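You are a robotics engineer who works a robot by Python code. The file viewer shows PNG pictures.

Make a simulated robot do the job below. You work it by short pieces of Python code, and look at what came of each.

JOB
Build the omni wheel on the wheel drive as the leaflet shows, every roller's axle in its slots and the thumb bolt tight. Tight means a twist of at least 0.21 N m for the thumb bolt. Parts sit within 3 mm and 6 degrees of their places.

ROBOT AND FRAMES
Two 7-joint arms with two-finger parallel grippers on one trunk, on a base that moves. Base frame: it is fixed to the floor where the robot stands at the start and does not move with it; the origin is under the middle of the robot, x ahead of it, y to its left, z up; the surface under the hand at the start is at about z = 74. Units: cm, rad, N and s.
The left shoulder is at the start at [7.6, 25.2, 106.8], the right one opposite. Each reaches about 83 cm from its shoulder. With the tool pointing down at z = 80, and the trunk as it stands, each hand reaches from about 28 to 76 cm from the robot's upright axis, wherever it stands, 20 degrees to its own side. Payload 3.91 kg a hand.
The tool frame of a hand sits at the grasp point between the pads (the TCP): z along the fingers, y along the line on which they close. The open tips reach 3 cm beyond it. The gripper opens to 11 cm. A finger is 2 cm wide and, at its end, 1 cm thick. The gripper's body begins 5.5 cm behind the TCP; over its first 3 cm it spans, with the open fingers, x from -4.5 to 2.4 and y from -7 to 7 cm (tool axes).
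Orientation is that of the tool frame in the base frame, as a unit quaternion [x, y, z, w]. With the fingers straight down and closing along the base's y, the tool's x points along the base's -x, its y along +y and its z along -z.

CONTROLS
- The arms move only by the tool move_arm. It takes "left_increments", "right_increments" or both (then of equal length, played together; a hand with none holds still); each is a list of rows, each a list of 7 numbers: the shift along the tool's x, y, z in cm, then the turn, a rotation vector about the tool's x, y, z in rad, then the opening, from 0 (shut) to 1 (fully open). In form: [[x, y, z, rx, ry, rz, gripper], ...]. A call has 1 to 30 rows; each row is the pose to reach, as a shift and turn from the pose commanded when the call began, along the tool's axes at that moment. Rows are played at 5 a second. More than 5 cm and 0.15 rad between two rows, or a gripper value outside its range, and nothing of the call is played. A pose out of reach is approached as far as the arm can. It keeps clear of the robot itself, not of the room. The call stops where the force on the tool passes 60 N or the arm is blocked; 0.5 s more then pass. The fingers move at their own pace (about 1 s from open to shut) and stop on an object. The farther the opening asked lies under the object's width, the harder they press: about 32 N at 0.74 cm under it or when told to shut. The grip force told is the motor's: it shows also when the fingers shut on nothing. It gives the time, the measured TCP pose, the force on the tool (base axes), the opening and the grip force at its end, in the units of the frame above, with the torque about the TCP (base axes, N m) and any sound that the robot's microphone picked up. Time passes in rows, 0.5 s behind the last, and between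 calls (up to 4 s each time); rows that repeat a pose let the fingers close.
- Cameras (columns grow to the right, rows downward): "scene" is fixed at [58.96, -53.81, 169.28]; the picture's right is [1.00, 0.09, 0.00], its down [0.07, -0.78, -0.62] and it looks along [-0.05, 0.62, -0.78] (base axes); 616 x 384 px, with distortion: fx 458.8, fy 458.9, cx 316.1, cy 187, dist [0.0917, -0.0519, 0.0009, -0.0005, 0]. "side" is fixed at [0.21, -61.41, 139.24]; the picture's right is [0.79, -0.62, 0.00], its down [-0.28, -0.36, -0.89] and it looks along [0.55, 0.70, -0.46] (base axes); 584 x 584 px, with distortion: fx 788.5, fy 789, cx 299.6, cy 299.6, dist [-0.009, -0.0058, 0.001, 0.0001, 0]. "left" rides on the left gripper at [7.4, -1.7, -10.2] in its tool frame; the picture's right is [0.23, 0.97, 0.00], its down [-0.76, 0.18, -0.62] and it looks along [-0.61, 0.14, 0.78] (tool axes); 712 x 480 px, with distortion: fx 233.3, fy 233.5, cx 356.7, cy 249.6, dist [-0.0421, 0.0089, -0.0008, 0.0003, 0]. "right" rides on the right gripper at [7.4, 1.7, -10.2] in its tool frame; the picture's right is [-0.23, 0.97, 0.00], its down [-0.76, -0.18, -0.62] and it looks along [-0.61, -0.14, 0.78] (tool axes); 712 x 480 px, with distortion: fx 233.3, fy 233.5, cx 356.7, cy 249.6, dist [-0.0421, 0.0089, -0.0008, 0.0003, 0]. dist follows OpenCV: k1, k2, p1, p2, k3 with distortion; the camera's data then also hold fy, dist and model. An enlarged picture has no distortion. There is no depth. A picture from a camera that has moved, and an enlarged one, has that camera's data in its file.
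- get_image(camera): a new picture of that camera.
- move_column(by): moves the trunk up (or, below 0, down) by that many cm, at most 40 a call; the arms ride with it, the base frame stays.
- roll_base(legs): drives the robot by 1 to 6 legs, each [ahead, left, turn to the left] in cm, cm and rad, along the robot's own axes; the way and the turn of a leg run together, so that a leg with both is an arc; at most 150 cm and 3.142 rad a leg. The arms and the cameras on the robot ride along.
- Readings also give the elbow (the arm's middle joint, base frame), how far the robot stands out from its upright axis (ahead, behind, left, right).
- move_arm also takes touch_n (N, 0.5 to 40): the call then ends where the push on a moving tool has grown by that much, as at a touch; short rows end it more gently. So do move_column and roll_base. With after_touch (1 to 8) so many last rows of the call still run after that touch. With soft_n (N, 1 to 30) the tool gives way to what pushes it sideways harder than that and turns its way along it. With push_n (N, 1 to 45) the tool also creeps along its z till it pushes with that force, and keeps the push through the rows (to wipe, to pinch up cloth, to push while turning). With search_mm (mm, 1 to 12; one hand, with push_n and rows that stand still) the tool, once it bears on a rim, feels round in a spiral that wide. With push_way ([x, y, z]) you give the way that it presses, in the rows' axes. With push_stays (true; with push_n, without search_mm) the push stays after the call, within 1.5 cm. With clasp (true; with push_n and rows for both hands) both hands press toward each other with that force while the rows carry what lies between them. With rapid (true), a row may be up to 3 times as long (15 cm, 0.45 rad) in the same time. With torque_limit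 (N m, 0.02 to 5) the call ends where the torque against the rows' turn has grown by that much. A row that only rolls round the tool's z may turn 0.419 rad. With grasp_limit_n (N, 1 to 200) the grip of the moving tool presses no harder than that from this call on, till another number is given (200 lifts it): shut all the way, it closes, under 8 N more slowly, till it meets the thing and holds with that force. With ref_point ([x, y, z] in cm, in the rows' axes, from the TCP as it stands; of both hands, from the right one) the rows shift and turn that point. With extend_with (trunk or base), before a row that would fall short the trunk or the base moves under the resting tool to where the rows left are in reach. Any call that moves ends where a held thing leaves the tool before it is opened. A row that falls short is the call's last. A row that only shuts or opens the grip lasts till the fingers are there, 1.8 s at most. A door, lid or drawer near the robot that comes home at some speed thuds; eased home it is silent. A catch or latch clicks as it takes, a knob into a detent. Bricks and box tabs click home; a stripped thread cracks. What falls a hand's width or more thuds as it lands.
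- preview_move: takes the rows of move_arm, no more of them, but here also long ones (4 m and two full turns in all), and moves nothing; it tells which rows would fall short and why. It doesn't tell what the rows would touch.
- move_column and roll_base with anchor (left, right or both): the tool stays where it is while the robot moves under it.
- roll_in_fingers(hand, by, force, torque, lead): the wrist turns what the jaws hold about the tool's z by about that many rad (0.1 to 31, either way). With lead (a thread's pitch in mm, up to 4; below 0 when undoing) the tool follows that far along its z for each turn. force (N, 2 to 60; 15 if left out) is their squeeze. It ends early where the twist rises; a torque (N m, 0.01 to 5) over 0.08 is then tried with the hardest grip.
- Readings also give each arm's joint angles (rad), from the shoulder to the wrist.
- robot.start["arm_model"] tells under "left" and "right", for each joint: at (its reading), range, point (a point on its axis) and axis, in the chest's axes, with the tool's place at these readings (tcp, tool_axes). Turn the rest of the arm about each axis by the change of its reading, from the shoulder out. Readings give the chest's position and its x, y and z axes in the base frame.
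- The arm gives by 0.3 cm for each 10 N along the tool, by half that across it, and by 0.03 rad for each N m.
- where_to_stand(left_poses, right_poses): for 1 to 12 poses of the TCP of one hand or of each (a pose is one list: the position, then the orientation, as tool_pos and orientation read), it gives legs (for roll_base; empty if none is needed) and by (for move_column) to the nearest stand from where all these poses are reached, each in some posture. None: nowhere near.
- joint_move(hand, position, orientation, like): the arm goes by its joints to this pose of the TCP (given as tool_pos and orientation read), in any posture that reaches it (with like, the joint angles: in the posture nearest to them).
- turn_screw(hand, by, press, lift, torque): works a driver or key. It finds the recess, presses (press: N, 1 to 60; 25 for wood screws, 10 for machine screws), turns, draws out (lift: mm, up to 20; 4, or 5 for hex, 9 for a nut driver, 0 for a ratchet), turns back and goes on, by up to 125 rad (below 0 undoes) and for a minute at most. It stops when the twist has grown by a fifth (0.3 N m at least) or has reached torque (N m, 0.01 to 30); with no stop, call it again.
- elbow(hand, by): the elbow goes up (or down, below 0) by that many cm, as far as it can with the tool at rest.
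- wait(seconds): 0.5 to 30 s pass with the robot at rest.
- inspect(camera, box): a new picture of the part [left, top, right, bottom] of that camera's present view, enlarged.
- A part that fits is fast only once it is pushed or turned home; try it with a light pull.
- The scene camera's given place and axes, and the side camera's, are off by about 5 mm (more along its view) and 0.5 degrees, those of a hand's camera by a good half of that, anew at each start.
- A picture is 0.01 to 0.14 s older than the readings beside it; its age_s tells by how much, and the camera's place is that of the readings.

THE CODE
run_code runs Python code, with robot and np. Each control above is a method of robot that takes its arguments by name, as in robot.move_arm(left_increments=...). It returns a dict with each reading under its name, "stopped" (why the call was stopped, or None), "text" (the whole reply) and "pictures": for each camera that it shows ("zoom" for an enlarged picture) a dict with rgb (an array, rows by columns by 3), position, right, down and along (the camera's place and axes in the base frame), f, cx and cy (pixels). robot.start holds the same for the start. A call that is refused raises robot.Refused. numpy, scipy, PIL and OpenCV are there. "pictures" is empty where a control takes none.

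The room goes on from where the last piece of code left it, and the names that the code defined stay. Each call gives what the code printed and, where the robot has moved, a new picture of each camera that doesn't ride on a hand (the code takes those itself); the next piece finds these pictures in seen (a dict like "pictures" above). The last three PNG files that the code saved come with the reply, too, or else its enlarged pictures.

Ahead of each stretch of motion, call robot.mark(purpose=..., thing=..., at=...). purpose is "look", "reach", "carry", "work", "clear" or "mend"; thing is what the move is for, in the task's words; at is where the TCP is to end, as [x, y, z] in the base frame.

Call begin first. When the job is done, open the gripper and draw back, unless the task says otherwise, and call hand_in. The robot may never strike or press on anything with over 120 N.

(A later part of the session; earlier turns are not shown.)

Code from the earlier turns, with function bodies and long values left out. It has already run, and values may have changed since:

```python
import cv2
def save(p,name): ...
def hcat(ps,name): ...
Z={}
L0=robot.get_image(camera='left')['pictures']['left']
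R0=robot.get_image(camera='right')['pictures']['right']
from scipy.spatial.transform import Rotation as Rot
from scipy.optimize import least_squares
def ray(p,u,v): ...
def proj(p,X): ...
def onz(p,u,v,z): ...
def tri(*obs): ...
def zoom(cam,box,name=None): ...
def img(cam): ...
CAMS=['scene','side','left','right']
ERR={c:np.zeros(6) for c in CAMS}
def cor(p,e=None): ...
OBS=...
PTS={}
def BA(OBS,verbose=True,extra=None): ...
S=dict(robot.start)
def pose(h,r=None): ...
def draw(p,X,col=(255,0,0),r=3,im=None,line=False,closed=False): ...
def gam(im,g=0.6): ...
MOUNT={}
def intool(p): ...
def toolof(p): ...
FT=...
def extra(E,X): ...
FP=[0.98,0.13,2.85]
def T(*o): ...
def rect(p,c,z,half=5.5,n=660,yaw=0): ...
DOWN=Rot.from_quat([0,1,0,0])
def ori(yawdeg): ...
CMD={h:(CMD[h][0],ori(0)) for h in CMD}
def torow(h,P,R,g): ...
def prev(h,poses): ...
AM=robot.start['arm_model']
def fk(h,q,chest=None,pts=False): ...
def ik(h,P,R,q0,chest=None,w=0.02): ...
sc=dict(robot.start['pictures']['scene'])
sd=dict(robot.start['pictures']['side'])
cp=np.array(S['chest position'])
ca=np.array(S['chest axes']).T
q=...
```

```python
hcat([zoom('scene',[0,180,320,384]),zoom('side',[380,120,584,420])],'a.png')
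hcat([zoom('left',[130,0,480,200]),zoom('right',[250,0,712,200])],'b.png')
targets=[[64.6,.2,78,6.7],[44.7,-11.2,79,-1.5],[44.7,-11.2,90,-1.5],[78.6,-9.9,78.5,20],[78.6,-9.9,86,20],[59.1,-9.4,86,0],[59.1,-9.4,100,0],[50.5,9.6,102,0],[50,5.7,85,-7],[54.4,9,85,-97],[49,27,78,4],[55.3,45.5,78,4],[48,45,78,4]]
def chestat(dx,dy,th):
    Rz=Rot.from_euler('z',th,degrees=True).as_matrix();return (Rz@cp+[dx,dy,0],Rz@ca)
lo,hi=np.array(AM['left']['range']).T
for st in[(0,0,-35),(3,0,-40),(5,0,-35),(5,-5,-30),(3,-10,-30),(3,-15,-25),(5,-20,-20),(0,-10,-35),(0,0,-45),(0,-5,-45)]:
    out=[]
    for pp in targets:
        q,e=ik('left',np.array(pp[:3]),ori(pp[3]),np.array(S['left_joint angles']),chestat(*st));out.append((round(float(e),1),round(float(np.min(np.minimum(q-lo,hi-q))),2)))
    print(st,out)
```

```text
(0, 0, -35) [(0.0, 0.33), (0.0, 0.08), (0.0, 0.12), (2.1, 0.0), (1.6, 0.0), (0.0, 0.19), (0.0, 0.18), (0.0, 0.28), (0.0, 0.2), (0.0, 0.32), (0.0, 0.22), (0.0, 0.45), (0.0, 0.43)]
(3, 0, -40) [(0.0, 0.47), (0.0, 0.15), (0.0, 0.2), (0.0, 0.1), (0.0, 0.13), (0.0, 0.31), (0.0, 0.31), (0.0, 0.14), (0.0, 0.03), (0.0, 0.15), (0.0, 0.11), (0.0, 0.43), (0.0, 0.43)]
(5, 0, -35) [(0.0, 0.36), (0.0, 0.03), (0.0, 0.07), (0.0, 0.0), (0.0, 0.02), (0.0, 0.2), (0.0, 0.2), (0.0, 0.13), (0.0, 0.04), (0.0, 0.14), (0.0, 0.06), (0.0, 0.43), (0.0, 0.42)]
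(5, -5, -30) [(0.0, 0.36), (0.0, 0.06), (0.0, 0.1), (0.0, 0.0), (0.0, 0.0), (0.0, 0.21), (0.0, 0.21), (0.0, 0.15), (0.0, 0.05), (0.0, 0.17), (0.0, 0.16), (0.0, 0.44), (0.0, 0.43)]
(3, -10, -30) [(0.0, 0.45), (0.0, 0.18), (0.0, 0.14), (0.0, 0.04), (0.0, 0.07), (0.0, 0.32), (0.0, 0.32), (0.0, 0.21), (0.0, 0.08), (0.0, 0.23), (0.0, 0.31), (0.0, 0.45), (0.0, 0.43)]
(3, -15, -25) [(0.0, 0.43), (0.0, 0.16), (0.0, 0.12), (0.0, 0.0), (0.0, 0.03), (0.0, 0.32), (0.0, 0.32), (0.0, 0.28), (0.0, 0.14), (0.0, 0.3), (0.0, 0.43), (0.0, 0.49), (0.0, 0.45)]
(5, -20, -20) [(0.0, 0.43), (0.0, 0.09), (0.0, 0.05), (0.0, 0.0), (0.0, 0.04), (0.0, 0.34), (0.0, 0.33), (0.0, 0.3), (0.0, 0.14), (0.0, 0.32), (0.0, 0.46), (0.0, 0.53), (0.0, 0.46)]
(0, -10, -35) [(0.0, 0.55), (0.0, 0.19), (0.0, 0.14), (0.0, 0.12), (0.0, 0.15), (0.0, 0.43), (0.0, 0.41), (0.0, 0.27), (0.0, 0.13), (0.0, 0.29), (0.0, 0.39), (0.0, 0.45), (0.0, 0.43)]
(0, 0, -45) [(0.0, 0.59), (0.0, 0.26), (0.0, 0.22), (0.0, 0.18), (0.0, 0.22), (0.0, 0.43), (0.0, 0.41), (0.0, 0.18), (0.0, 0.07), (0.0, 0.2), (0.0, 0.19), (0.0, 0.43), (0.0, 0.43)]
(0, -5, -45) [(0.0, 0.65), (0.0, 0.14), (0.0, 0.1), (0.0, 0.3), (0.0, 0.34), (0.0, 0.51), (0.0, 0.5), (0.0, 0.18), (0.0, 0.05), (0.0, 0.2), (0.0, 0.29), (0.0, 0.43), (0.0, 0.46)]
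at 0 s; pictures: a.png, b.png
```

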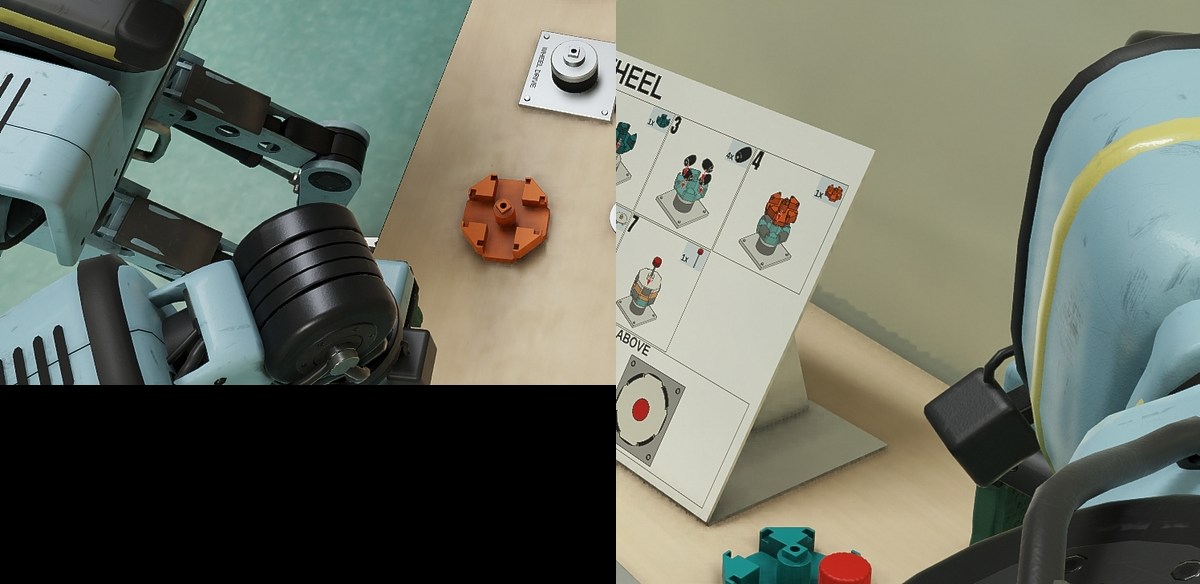

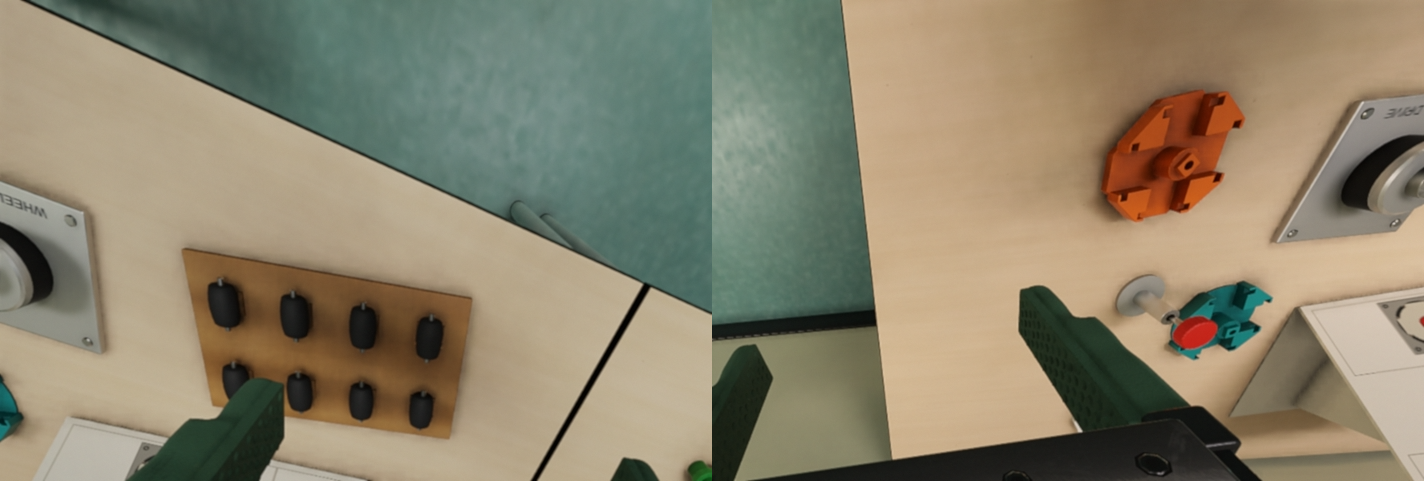

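```python
print([onz(cor(sc),180,265,z) for z in(40,50,60)])
R0['cam']='right';L0['cam']='left'
print('table right end',onz(cor(R0),1047-712,0,74.05),onz(cor(R0),1080-712,297,74.05))
targets=[[44.7,-11.2,79,-1.5],[44.7,-11.2,90,-1.5],[78.6,-9.9,78.5,-20],[78.6,-9.9,88,-20],[46.5,10,85,-97],[47.4,7.2,88,-52],[47.4,7.2,94,-52],[49,27,78,4],[49,27,88,4],[55.3,45.5,78,4]]
for st in[(0,-10,-35),(-2,-10,-37),(-4,-10,-40),(-3,-5,-42),(-4,0,-48),(-2,-15,-33),(-3,-12,-36),(-5,-8,-43)]:
    out=[]
    for pp in targets:
        q,e=ik('left',np.array(pp[:3]),ori(pp[3]),np.array(S['left_joint angles']),chestat(*st));out.append((round(float(e),1),round(float(np.min(np.minimum(q-lo,hi-q))),2),round(float(q[3]),2)))
    print(st,out)
st=(-2,-10,-37)
for pp in targets+[[50.5,9.6,88,y] for y in(-97,-52,-7,38,83)]:
    q,e=ik('left',np.array(pp[:3]),ori(pp[3]),np.array(S['left_joint angles']),chestat(*st));print(pp,q,fk('left',q,chestat(*st))[2][3][0])
# preview in the robot's own frame
Rz=Rot.from_euler('z',-st[2],degrees=True)
def own(p): return list(Rz.apply(np.array(p[:3])-[st[0],st[1],0]))+[p[3]-st[2]]
prev('left',[own(p) for p in [[64.6,.2,90,6.7],[64.6,.2,78,6.7],[50.5,9.6,90,-7],[50.5,9.6,83,-7],[55.3,45.5,78,4],[46.5,10,85,-97],[44.7,-11.2,79,-1.5],[47.4,7.2,88,-52],[78.6,-9.9,88,-20],[78.6,-9.9,78.5,-20]]])
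```

```text
[array([10.307, 12.724, 40.   ]), array([14.095,  7.546, 50.   ]), array([17.883,  2.368, 60.   ])]
table right end [ 28.285 -37.753  74.05 ] [ 82.176 -44.465  74.05 ]
(0, -10, -35) [(0.0, 0.19, 2.33), (0.0, 0.14, 2.37), (0.0, 0.12, 0.85), (0.0, 0.16, 0.91), (0.0, 0.02, 2.49), (0.0, 0.04, 2.48), (0.0, 0.06, 2.45), (0.0, 0.39, 2.13), (0.0, 0.25, 2.18), (0.0, 0.45, 1.38)]
(-2, -10, -37) [(0.0, 0.21, 2.3), (0.0, 0.17, 2.34), (0.0, 0.12, 0.72), (0.0, 0.16, 0.8), (0.0, 0.07, 2.44), (0.0, 0.09, 2.42), (0.0, 0.11, 2.4), (0.0, 0.43, 2.07), (0.0, 0.25, 2.12), (0.0, 0.45, 1.3)]
(-4, -10, -40) [(0.0, 0.23, 2.29), (0.0, 0.19, 2.33), (0.0, 0.14, 0.61), (0.0, 0.19, 0.7), (0.0, 0.12, 2.39), (0.0, 0.13, 2.38), (0.0, 0.13, 2.36), (0.0, 0.43, 2.01), (0.0, 0.25, 2.05), (0.0, 0.45, 1.2)]
(-3, -5, -42) [(0.0, 0.27, 2.25), (0.0, 0.23, 2.29), (0.0, 0.12, 0.65), (0.0, 0.17, 0.74), (0.0, 0.05, 2.46), (0.0, 0.08, 2.43), (0.0, 0.1, 2.41), (0.0, 0.37, 2.14), (0.0, 0.25, 2.19), (0.0, 0.44, 1.43)]
(-4, 0, -48) [(0.0, 0.32, 2.19), (0.0, 0.28, 2.23), (0.0, 0.13, 0.57), (0.0, 0.2, 0.67), (0.0, 0.04, 2.47), (0.0, 0.08, 2.44), (0.0, 0.1, 2.41), (0.0, 0.32, 2.2), (0.0, 0.26, 2.25), (0.0, 0.43, 1.53)]
(-2, -15, -33) [(0.0, 0.19, 2.33), (0.0, 0.14, 2.37), (0.0, 0.09, 0.68), (0.0, 0.14, 0.77), (0.0, 0.14, 2.38), (0.0, 0.14, 2.37), (0.0, 0.14, 2.35), (0.0, 0.44, 1.95), (0.0, 0.25, 2.0), (0.0, 0.48, 1.08)]
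(-3, -12, -36) [(0.0, 0.22, 2.29), (0.0, 0.18, 2.33), (0.0, 0.09, 0.61), (0.0, 0.13, 0.71), (0.0, 0.13, 2.39), (0.0, 0.14, 2.38), (0.0, 0.14, 2.35), (0.0, 0.44, 1.99), (0.0, 0.25, 2.04), (0.0, 0.47, 1.17)]
(-5, -8, -43) [(0.0, 0.25, 2.26), (0.0, 0.21, 2.3), (0.0, 0.12, 0.53), (0.0, 0.2, 0.64), (0.0, 0.13, 2.39), (0.0, 0.14, 2.37), (0.0, 0.13, 2.35), (0.0, 0.43, 2.02), (0.0, 0.25, 2.06), (0.0, 0.45, 1.22)]
[44.7, -11.2, 79, -1.5] [-0.562  2.181  0.708  2.301  1.438 -1.044  1.884] [ 50.68   14.647 113.783]
[44.7, -11.2, 90, -1.5] [-0.262  2.12   0.787  2.342  1.766 -1.242  1.759] [ 48.06   18.022 118.366]
[78.6, -9.9, 78.5, -20] [-0.982  2.451  1.016  0.723  2.004 -1.246  0.25 ] [ 52.679   4.496 106.093]
[78.6, -9.9, 88, -20] [-0.805  2.408  1.043  0.8    1.955 -1.41   0.29 ] [ 52.459   6.069 110.815]
[46.5, 10, 85, -97] [-0.569  1.154  1.129  2.44   1.434 -1.684 -0.562] [ 30.784  36.379 100.929]
[47.4, 7.2, 88, -52] [-0.497  1.28   1.148  2.425  1.534 -1.727  0.33 ] [ 34.629  34.904 102.325]
[47.4, 7.2, 94, -52] [-0.493  1.333  1.364  2.402  1.717 -1.86   0.366] [ 35.972  34.355 103.806]
[49, 27, 78, 4] [-0.624  0.818  1.138  2.069  1.273 -1.575  0.518] [20.065 37.715 97.757]
[49, 27, 88, 4] [-0.751  0.866  1.485  2.118  1.485 -1.757  0.557] [ 20.886  38.521 101.562]
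[55.3, 45.5, 78, 4] [-0.532  0.974  1.221  1.296  1.302 -1.554 -0.107] [25.591 37.254 98.309]
[50.5, 9.6, 88, -97] [-0.516  1.259  1.18   2.308  1.519 -1.733 -0.596] [ 33.977  35.216 102.191]
[50.5, 9.6, 88, -52] [-0.516  1.259  1.18   2.308  1.519 -1.733  0.189] [ 33.974  35.217 102.191]
[50.5, 9.6, 88, -7] [-0.516  1.258  1.18   2.308  1.519 -1.733  0.974] [ 33.969  35.219 102.189]
[50.5, 9.6, 88, 38] [-0.516  1.258  1.18   2.308  1.519 -1.734  1.759] [ 33.964  35.22  102.178]
[50.5, 9.6, 88, 83] [-0.51   1.257  1.176  2.309  1.518 -1.735  2.545] [ 33.964  35.211 102.122]
every row is in reach
at 0 s; pictures: scene, side
```

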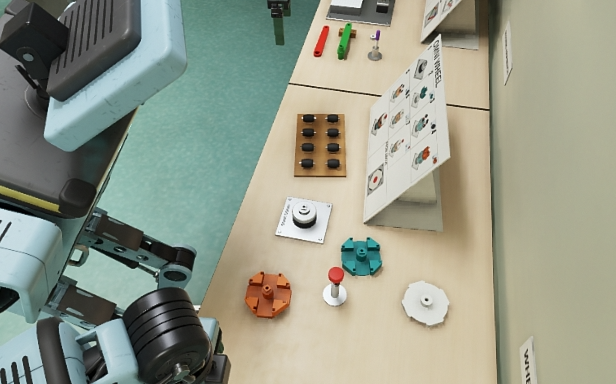

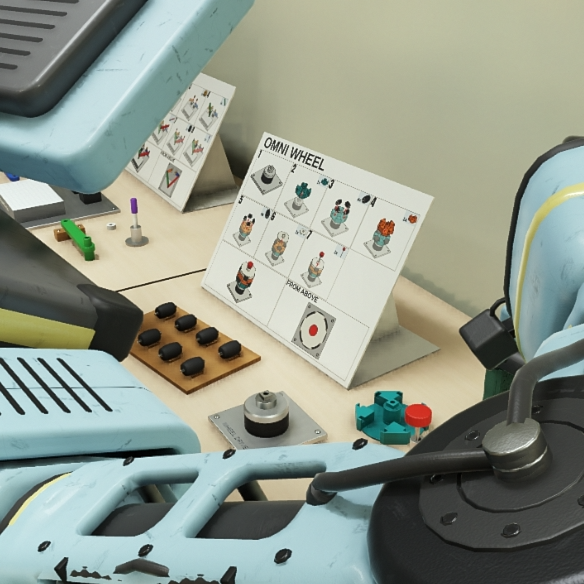

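```python
def upd(r):
    for k,v in r.items():
        if k not in('pictures',): S[k]=v
    return r
robot.mark(purpose='reach',thing='teal roller carrier',at=[58.7,-0.3,106.5])
r=upd(robot.roll_base(legs=[[1.4,-11.4,float(np.radians(-37))]]));print(r['text'])
p=img('left');print(toolof(p)[0],toolof(p)[1].as_quat());save(p,'a.png')
```

```text
time_s: 2.3
left_tool_pos: [58.95, 0.33, 106.54]
left_orientation: [0.315, 0.949, 0.0, -0.001]
left_contact_force: [0.4, 0.1, 0.2]
left_torque: [-0.02, 0.01, -0.03]
left_gripper_width: 11.0
left_grasp_force: 0.0
left_joint angles: [0.286, 1.955, 0.56, 1.805, 1.997, -1.73, 0.428]
left_elbow: [41.89, 25.07, 119.38]
right_tool_pos: [9.4, -66.91, 103.55]
right_orientation: [0.314, 0.949, -0.001, 0.0]
right_contact_force: [0.0, 1.2, -0.2]
right_torque: [-0.02, -0.01, -0.02]
right_gripper_width: 11.01
right_grasp_force: 0.0
right_joint angles: [0.173, 2.053, 0.611, 1.965, 2.049, -1.557, 0.627]
right_elbow: [-21.36, -63.8, 121.3]
trunk travel left (down, up): [-33.1, 18.4]
robot x, y, heading: [-1.97, -10.57, -0.638]
stands out: [47.9, 31.0, 63.0, 61.8]
chest position: [2.57, -14.55, 107.93]
chest axes: [[0.681, -0.5067, -0.5287], [0.5968, 0.8024, -0.0004], [0.4244, -0.3153, 0.8488]]
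[ 59.009   0.178 106.541] [0.314 0.949 0.    0.001]
at 2 s; pictures: scene, side, a.png
```

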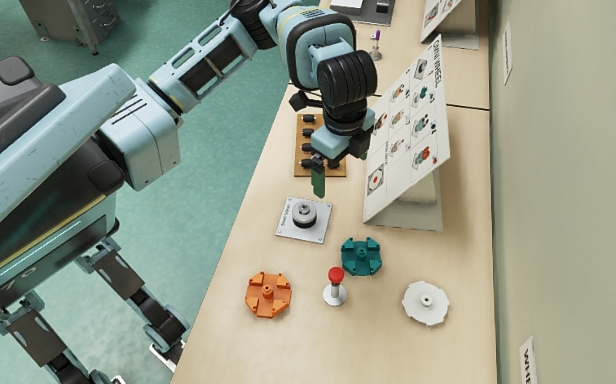

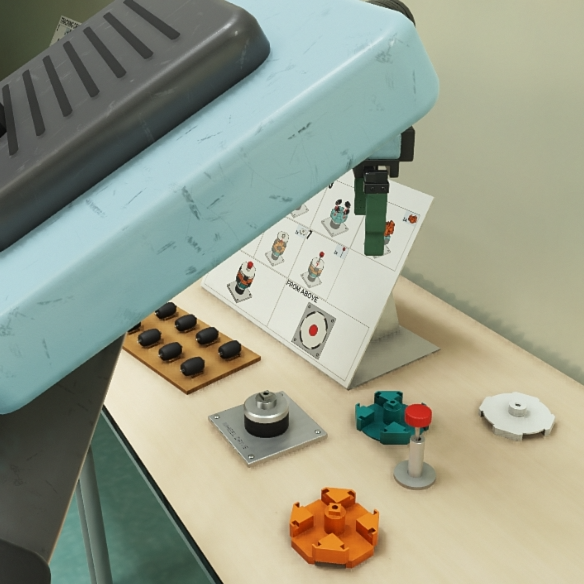

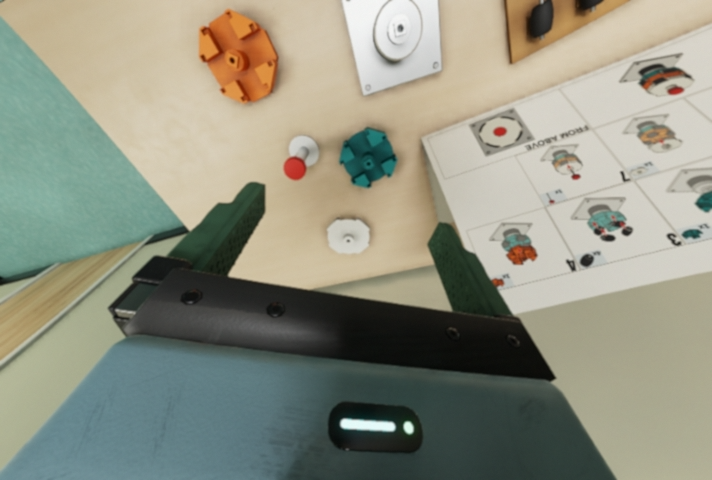

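```python
FULL={'scene':sc,'side':sd}
def look(cam,X,half,minbox=None):
    """zoom on point X, with half-size in cm"""
    p=FULL[cam] if cam in FULL else img(cam)
    q=cor(p);X=np.array(X,float)
    uv=proj(q,[X+half*s*a for s in(-1,1) for a in(q['right'],q['down'])]+[X])
    H,W=p['rgb'].shape[:2]
    l,t=uv.min(0);r_,b=uv.max(0)
    z=zoom(cam,[max(l,0),max(t,0),min(r_,W),min(b,H)])
    z['t']=S['time_s']
    return z
for n,k in(('dhole','d'),('thole','t'),('ohole','o'),('whole','w'),('btop','b')):
    X=PTS[n]-[0,0,{'d':4,'t':2,'o':2,'w':1,'b':4}[k]]
    Z['d2'+k]=look('side',X,{'d':9,'b':6}.get(k,5.5));Z['L2'+k]=look('left',X,{'d':7}.get(k,5))
hcat([Z['d2d'],Z['L2d']],'a.png');hcat([Z['d2o'],Z['L2o']],'b.png');hcat([Z['d2w'],Z['L2w']],'c.png')
```

```text
at 2 s; pictures: a.png, b.png, c.png
```

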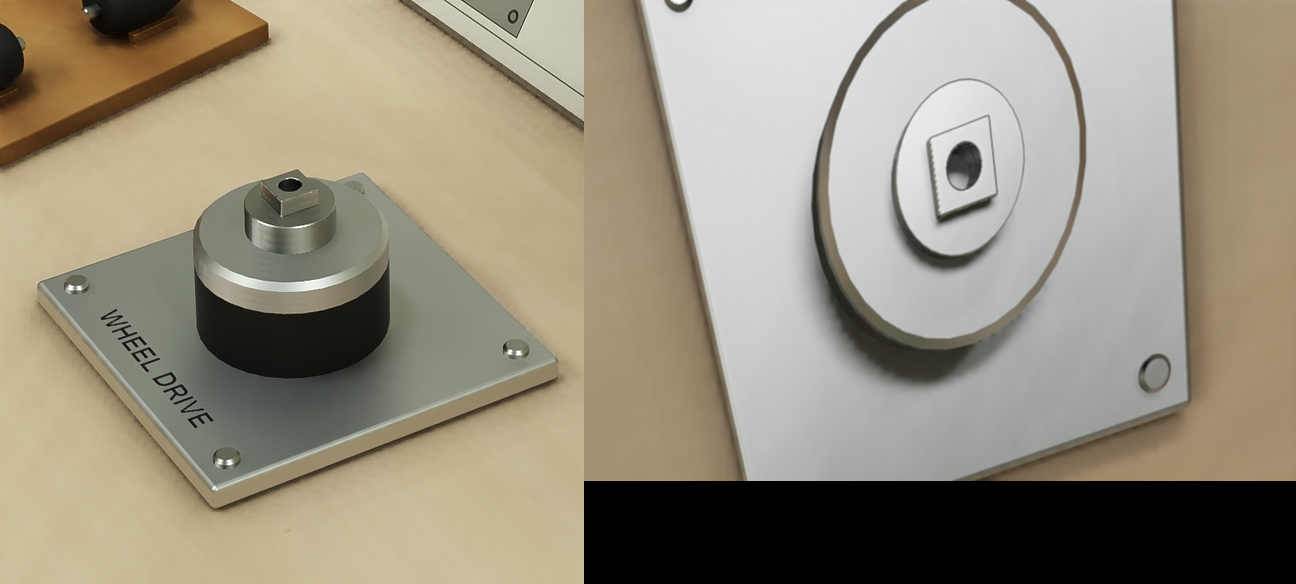

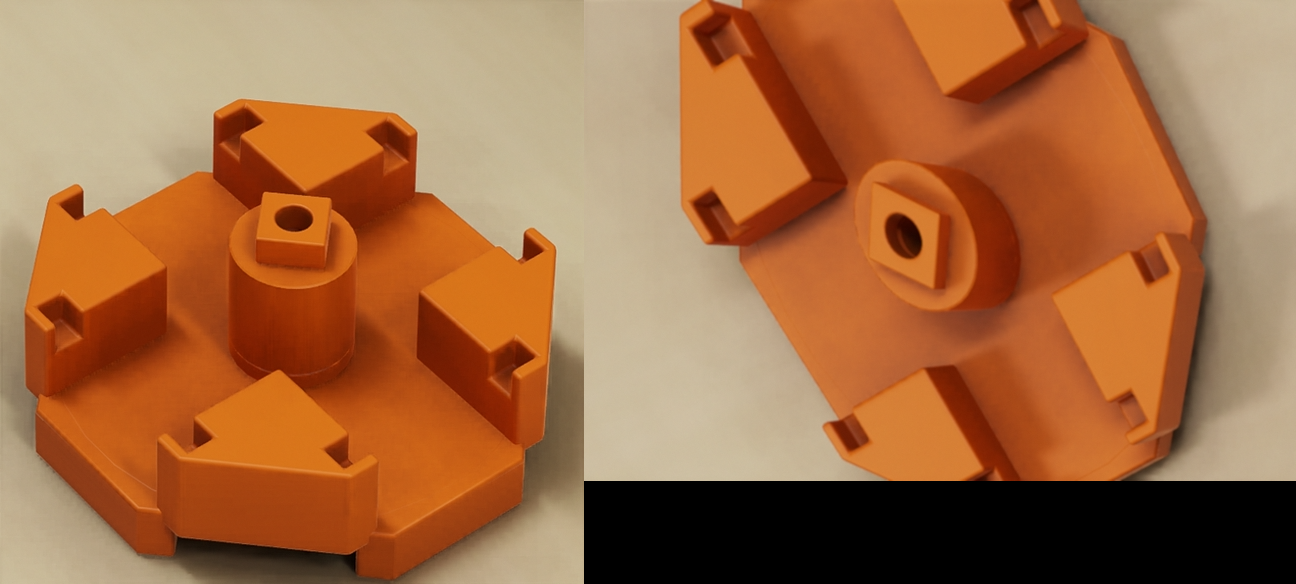

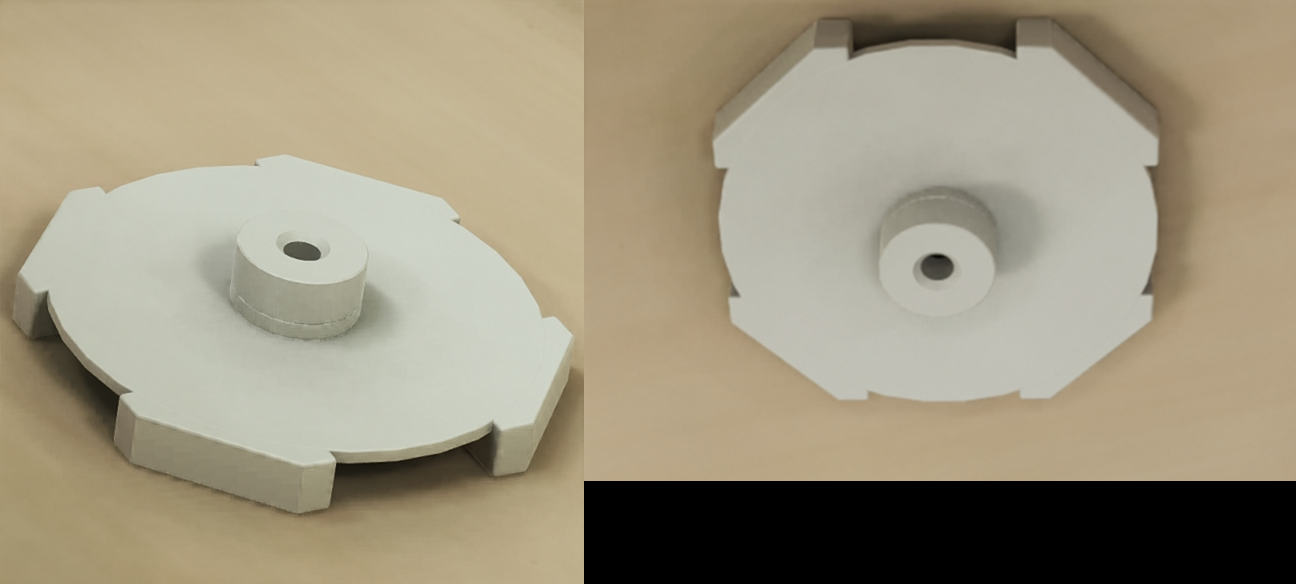

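```python
hcat([Z['d2t'],Z['L2t']],'a.png');hcat([Z['d2b'],Z['L2b']],'b.png')
hcat([zoom('left',[465,100,545,160]),zoom('left',[515,140,595,200])],'c.png')
```

```text
at 2 s; pictures: a.png, b.png, c.png
```

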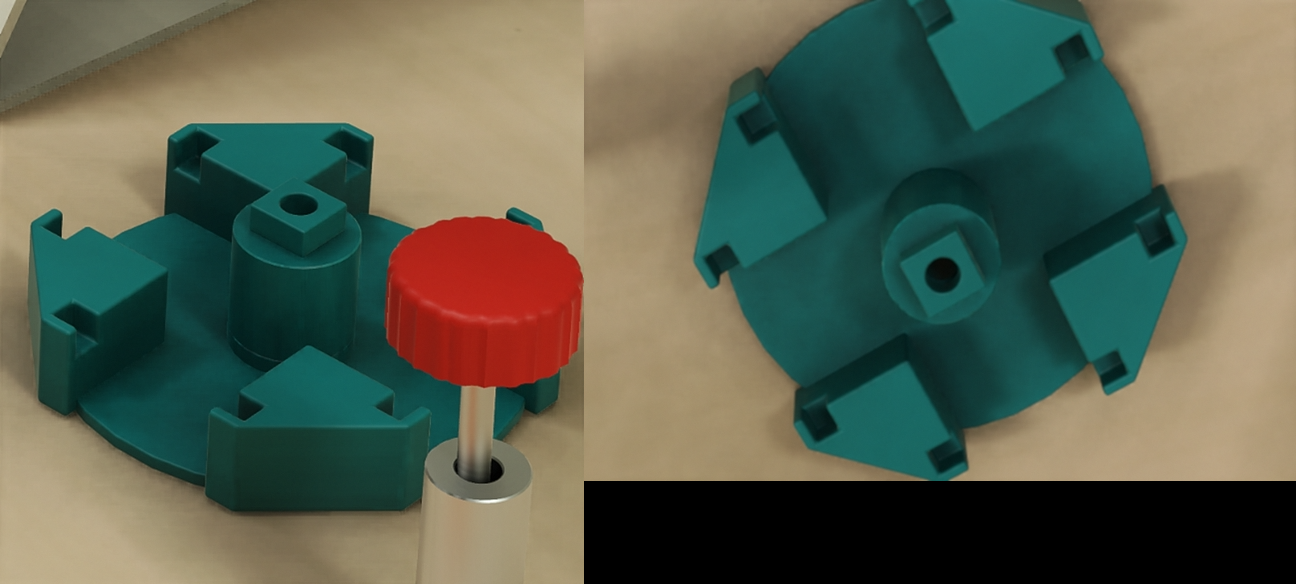

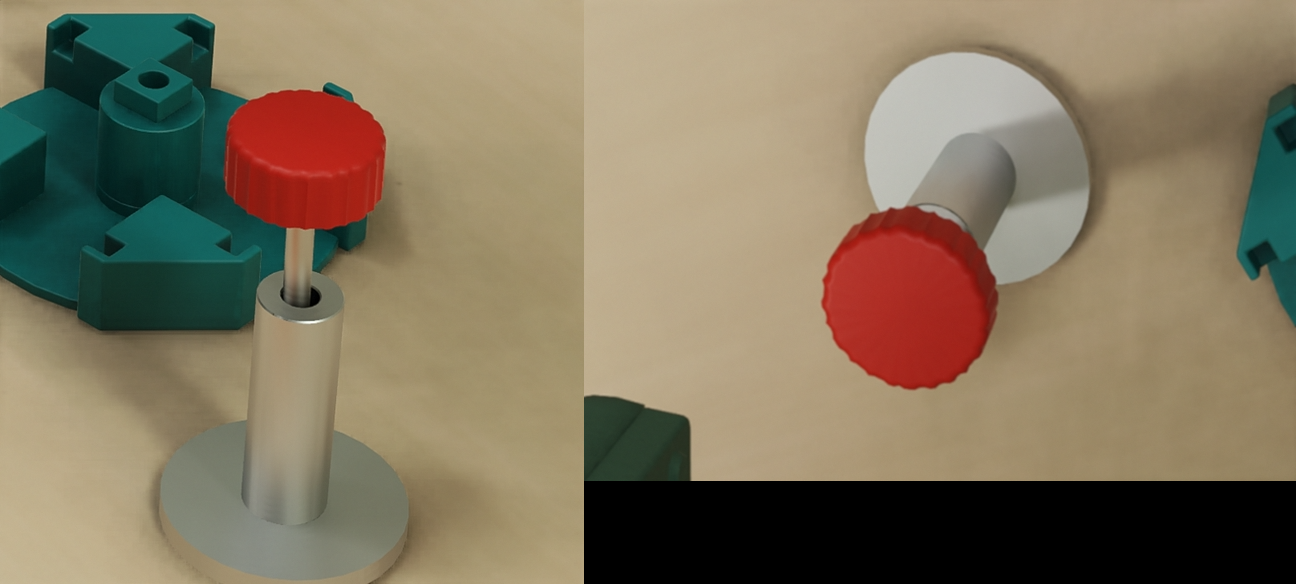

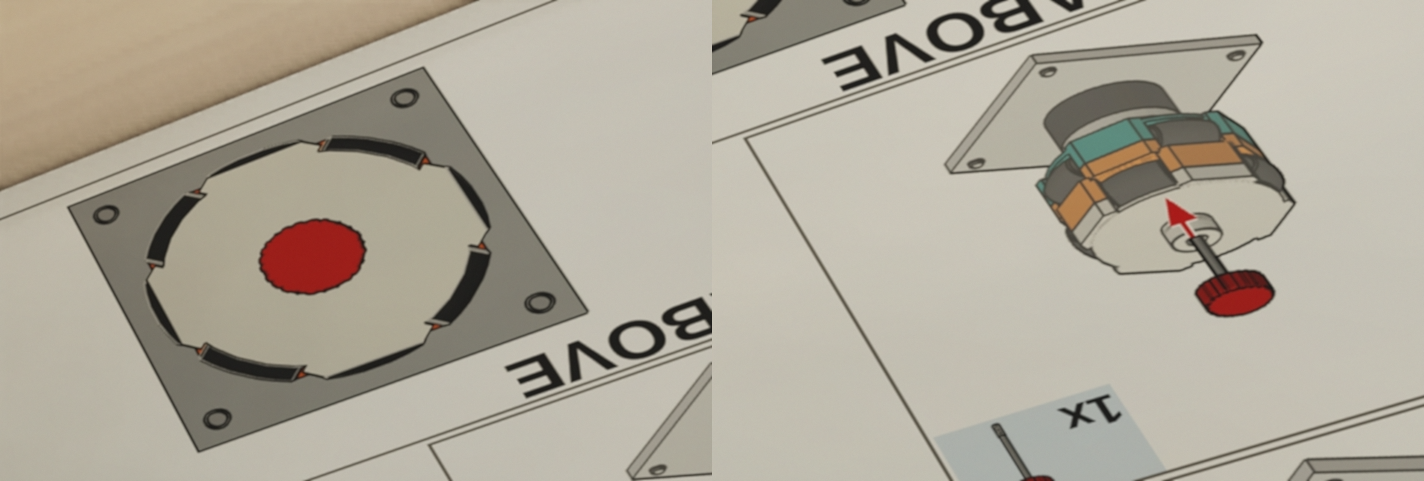

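```python
from scipy.ndimage import map_coordinates
for k in Z: Z[k].setdefault('t',0.0)
OBS['dhole']+=[('d2d',289.7,184.3),('L2d',964-584,165.5)]
OBS['dsNE']+=[('L2d',1156-584,372)]
OBS['dsSW']+=[('d2d',226.5,454)]
OBS['ohole']+=[('d2o',294,218.7),('L2o',903.5-584,236)]
OBS['thole']+=[('d2t',298,204),('L2t',942-584,274)]
OBS['whole']=[('sw',928-616,170),('d2w',303,245),('L2w',938-584,270.5)]
OBS['btop']+=[('d2b',307,131),('L2b',906-584,306)]
SHOT={}
def cor(p,e=None,sh=None):
    e=ERR[p['cam']] if e is None else e
    R=np.stack([p['right'],p['down'],p['along']],1)
    U,_,Vt=np.linalg.svd(R);R=U@Vt
    pos=np.array(p['position'])+R@e[:3]
    R2=R@cv2.Rodrigues(np.array(e[3:]))[0]
    if sh is None: sh=SHOT.get((p['cam'],p.get('t')))
    if sh is not None and not p.get('tool'):
        pos=pos+sh[:3];R2=cv2.Rodrigues(np.array(sh[3:]))[0]@R2
    q=dict(p);q['position']=pos;q['right'],q['down'],q['along']=R2.T
    return q
def intool(p):
    q=dict(p);t,M=MOUNT[p['cam']];q['position']=t;q['right'],q['down'],q['along']=M.T;q['tool']=True;return q
FP=np.array(FP)
def BA(OBS,verbose=True):
    global FP
    names=[n for n in OBS if len(OBS[n])>=2]
    shots=sorted({(Z[k]['cam'],Z[k]['t']) for n in names for k,_,_ in OBS[n] if Z[k]['cam'] in('left','right')})
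    X0=np.array([tri(*[(cor(Z[k]),u,v) for k,u,v in OBS[n]])[0] for n in names]);o=27+6*len(shots)
    def res(x,show=False):
        E={c:x[6*i:6*i+6] for i,c in enumerate(CAMS)};fp=x[24:27];SH={s:x[27+6*i:33+6*i] for i,s in enumerate(shots)};X=x[o:].reshape(-1,3)
        out=[];cache={}
        for n,P in zip(names,X):
            rr=[]
            for k,u,v in OBS[n]:
                if k not in cache: cache[k]=cor(Z[k],E[Z[k]['cam']],SH.get((Z[k]['cam'],Z[k]['t'])))
                q=cache[k];d=np.linalg.norm(P-q['position'])
                sig=np.hypot(0.7,0.005*q['f']/d)
                e=proj(q,P)[0]-[u,v];out+=list(e/sig);rr.append((k,np.round(e,1).tolist()))
            if show: print(n,P,rr)
        for c in CAMS:
            out+=list(E[c]/(np.array([.4,.4,.7,.007,.007,.007])*(1 if c in('scene','side') else .5)))
        for s in shots: out+=list(SH[s]/[.06,.06,.05,.0015,.0015,.0015])
        out+=list((fp-[1,0,3])/[.04,.15,.15])
        for k,sx,sy,w,u,v in FT:
            q=cor(intool(Z[k]),E[Z[k]['cam']]);e=proj(q,[sx*fp[0],sy*(w/2+fp[1]),fp[2]])[0]-[u,v]
            out+=list(e/2.5)
            if show: print(k,e,end=';')
        D=dict(zip(names,X));zs=np.array([D[n][2] for n in('dsNW','dsNE','dsSW','dsSE')]);out+=list((zs-zs.mean())/0.015)
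        out+=list((np.mean([D[n][:2] for n in('dsNW','dsNE','dsSW','dsSE')],0)-D['dhole'][:2])/.015)
        zs=np.array([D[n][2] for n in('bNW','bNE','bSW','bSE')]);out+=list((zs-zs.mean())/0.04)
        return np.array(out)
    x0=np.concatenate([np.concatenate([ERR[c] for c in CAMS]),FP]+[SHOT.get(s,np.zeros(6)) for s in shots]+[X0.ravel()])
    s=least_squares(res,x0,loss='soft_l1',f_scale=2,x_scale='jac')
    for i,c in enumerate(CAMS): ERR[c]=s.x[6*i:6*i+6]
    FP=s.x[24:27]
    for i,sh in enumerate(shots): SHOT[sh]=s.x[27+6*i:33+6*i]
    PTS.update(dict(zip(names,s.x[o:].reshape(-1,3))))
    if verbose: res(s.x,True)
    sg=np.sqrt(np.diag(np.linalg.inv(s.jac.T@s.jac)))
    print('\n',ERR,s.cost,FP,SHOT,'sig left',sg[12:18],'sig pt',sg[o:o+3])
BA(OBS)
def polyline(V,z,closed=True,step=0.12,trim=0.08):
    V=np.array(V,float);P=[];D=[]
    for i in range(len(V) if closed else len(V)-1):
        a,b=V[i],V[(i+1)%len(V)];L=np.linalg.norm(b-a);d=(b-a)/L
        n=step if isinstance(step,int) else max(1,int(L/step))
        for t in (np.linspace(trim,L-trim,n) if n>1 else [L/2]): P.append(list(a+d*t)+[z]);D.append(list(d)+[0])
    return np.array(P),np.array(D)
def circ(r,z,n=24):
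    t=np.arange(n)*2*np.pi/n
    return np.stack([r*np.cos(t),r*np.sin(t),np.full(n,z)],1),np.stack([-np.sin(t),np.cos(t),0*t],1)
def rotz(M,deg):
    R=Rot.from_euler('z',deg,degrees=True);return R.apply(M[0]),R.apply(M[1])
def cat(Ms): return np.vstack([m[0] for m in Ms]),np.vstack([m[1] for m in Ms])
def sq(h,z): return polyline([(h,h),(-h,h),(-h,-h),(h,-h)],z,step=8)
def carrier(d,pegyaw=0,peg=True):
    a,r0,r1,r2,dd,e,hz,ph,hr=d
    half=[((a,a),(r0,a),14),((r0,a),(r0,a+dd),3),((r0,a+dd),(r1,a+dd),3),((r1,a+dd),(r1,a),3),((r2,a),(r2,a+e),4)]
    B=[polyline([p,q],0,False,n) for p,q,n in half]+[polyline([p[::-1],q[::-1]],0,False,n) for p,q,n in half]+[polyline([(r2,a+e),(a+e,r2)],0,False,20)]
    B=cat(B)
    return cat([rotz(B,90*i) for i in range(4)]+([rotz(sq(ph,hz),pegyaw),circ(hr,hz)] if peg else []))
def place(M,x):
    R=Rot.from_euler('z',x[3],degrees=True)
    if len(x)>4: R=Rot.from_rotvec(np.radians([x[4],x[5],0]))*R
    return R.apply(M[0])+x[:3],R.apply(M[1])
def prep(p):
    if 'g' not in p: p['g']=cv2.GaussianBlur(np.sqrt(p['rgb'].astype(np.float32)/255)*255,(0,0),1.0)
    return p['g']
def edges(p,q,P,D,rng,thr=1.2):
    g=prep(p);uv=proj(q,P);t=proj(q,P+0.01*D)-uv;t/=np.linalg.norm(t,axis=1)[:,None]+1e-9;n=np.stack([-t[:,1],t[:,0]],1)
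    ppc=q['f']/np.mean((P-q['position'])@q['along']);Rr=max(2.5,rng*ppc)
    s=np.arange(-Rr,Rr+.01,0.25);pts=uv[:,None]+s[None,:,None]*n[:,None]
    prof=np.stack([map_coordinates(g[...,c],[pts[...,1],pts[...,0]],order=1,mode='nearest') for c in range(3)],-1)
    gr=np.linalg.norm(prof[:,4:]-prof[:,:-4],axis=-1);s=s[2:-2]
    i=np.argmax(gr*np.exp(-0.5*(s/Rr/1.0)**2),1);m=gr[np.arange(len(i)),i]
    H,W=g.shape[:2]
    ok=(m>thr)&(i>0)&(i<len(s)-1)&(uv[:,0]>3)&(uv[:,0]<W-4)&(uv[:,1]>3)&(uv[:,1]<H-4)
    if p.get('mask') is not None:
        ok&=p['mask'][np.clip(uv[:,1].astype(int),0,H-1),np.clip(uv[:,0].astype(int),0,W-1)]==0
    return uv+s[i][:,None]*n,n,ok,ppc
def fit(pics,model,x0,free=None,rngs=(.2,.12,.08,.06),name=None,prior=None):
    x=np.array(x0,float);free=list(range(len(x))) if free is None else list(free);qs=[cor(p) for p in pics];xi=x.copy()
    for rng in rngs:
        E=[edges(p,q,*model(x,q),rng) for p,q in zip(pics,qs)]
        def f(y):
            xx=x.copy();xx[free]=y;out=[]
            for q,(e,n,ok,ppc) in zip(qs,E):
                out.append((np.sum((proj(q,model(xx,q)[0])-e)*n,1)/np.hypot(0.5,0.01*ppc))[ok])
            if prior is not None: out.append(((xx-xi)/prior)[free])
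            return np.concatenate(out)
        s=least_squares(f,x[free],loss='cauchy',f_scale=max(1.2,rng*20),x_scale='jac');x[free]=s.x
    if name:
        ims=[]
        for p,q,(e,n,ok,ppc) in zip(pics,qs,E):
            im=gam(p,.7);uv=proj(q,model(x,q)[0])
            for (u,v),o in zip(uv,ok):
                if abs(u)<5e3 and abs(v)<5e3: cv2.circle(im,(int(round(u*16)),int(round(v*16))),16,(255,255,0) if o else (255,0,255),-1,cv2.LINE_AA,4)
            ims.append(im)
        hcat(ims[:3],name)
    print('fit',x,'n',len(s.fun),'med',round(float(np.median(np.abs(s.fun))),2))
    return x
D0=[1.68,3.68,4.28,4.48,.55,.65,1.48,.62,.36]
xt=fit([Z[k] for k in('L2t','st','d2t','Lt')],lambda x,q:place(carrier(x[4:]),x[:4]),list(PTS['thole']-[0,0,1.48])+[6.7]+D0,name='a.png',rngs=(.1,.08,.06,.05))
xo=fit([Z[k] for k in('L2o','so','d2o','Ro')],lambda x,q:place(carrier(x[4:],45),x[:4]),list(PTS['ohole']-[0,0,1.48])+[-1.5]+D0,name='b.png',rngs=(.1,.08,.06,.05))
```

```text
dhole [50.455  9.706 80.024] [('sd', [-0.0, 1.1]), ('dd', [-0.3, -0.2]), ('Ld', [-0.3, 0.1]), ('d2d', [-0.5, -0.1]), ('L2d', [-0.2, 0.1])]
dsNW [46.111 15.277 75.254] [('sd', [-0.1, -0.3]), ('dd', [0.2, 0.0]), ('Ld', [0.2, -0.0])]
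dsSE [54.78   4.107 75.256] [('sd', [-0.4, 0.0]), ('dd', [0.3, 0.0]), ('Ld', [0.4, -0.0]), ('Rd', [0.1, 0.1])]
dsSW [44.883  5.354 75.259] [('sd', [0.3, 0.2]), ('Ld', [0.2, -0.1]), ('Rd', [0.2, 0.3]), ('d2d', [-0.2, 0.4])]
dsNE [56.019 14.051 75.248] [('sd', [-0.3, -0.7]), ('Ld', [0.0, 0.1]), ('Rd', [0.2, 0.1]), ('L2d', [-0.2, 0.3])]
thole [64.612  0.274 77.666] [('st', [-0.3, -0.2]), ('dt', [0.7, -0.3]), ('Lt', [-0.2, -0.3]), ('Rt', [-0.7, 0.1]), ('d2t', [0.5, -0.3]), ('L2t', [0.7, -1.5])]
ohole [ 44.683 -11.066  78.534] [('so', [-0.3, 0.1]), ('Ro', [-1.2, -0.2]), ('d2o', [0.2, -1.0]), ('L2o', [0.3, -0.5])]
whole [78.611 -9.766 76.703] [('sw', [-0.1, 0.4]), ('d2w', [-0.2, -0.1]), ('L2w', [0.1, 0.2])]
btop [59.131 -9.247 83.965] [('sb', [0.9, -0.4]), ('dt', [0.6, 0.3]), ('Rt', [1.3, -0.4]), ('d2b', [-1.5, 1.2]), ('L2b', [-0.5, 1.5])]
bSW [46.27  23.329 74.892] [('sr', [0.9, 0.1]), ('dr', [-0.7, -0.1]), ('Lr', [-0.4, -0.0])]
bSE [60.114 24.365 74.935] [('sr', [-0.4, -0.1]), ('dr', [0.1, 0.5]), ('Lr', [0.1, 0.5])]
bNW [44.392 47.162 74.928] [('sr', [0.1, 0.3]), ('Lr', [0.2, -0.0])]
bNE [58.313 48.273 74.903] [('sr', [0.1, -0.4]), ('Lr', [-0.2, -0.1])]
Rf1 [-0.51  0.79];Rf1 [ 0.599 -0.634];Rf2 [-0.636 -0.237];Rf2 [0.544 0.247];Lf1 [0.466 0.743];Lf1 [-0.89   1.187];Lf2 [ 0.507 -1.133];Lf2 [-0.186 -1.299];
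 {'scene': array([ 0.202,  0.343,  0.296, -0.001, -0.002,  0.001]), 'side': array([-0.065, -0.044,  0.746, -0.006,  0.001,  0.003]), 'left': array([ 0.148, -0.061, -0.338, -0.001,  0.004, -0.003]), 'right': array([-0.421, -0.118, -0.018, -0.005,  0.002, -0.004])} 29.80168658010451 [0.989 0.168 2.938] {('left', 0.0): array([ 0.003, -0.011,  0.001,  0.   , -0.   , -0.001]), ('left', 2.3): array([ 0.018,  0.023,  0.01 ,  0.   , -0.   ,  0.001]), ('right', 0.0): array([-0.028, -0.012, -0.006, -0.   , -0.001,  0.001])} sig left [0.03  0.077 0.179 0.002 0.002 0.001] sig pt [0.115 0.056 0.191]
fit [64.622  0.272 76.18   6.779  1.674  3.692  4.289  4.53   0.624  0.67   1.475  0.638  0.341] n 1319 med 0.8
fit [ 44.667 -11.067  77.067  -1.39    1.678   3.685   4.296   4.519   0.629   0.669   1.478   0.628   0.351] n 1333 med 0.58
at 2 s; pictures: a.png, b.png
```

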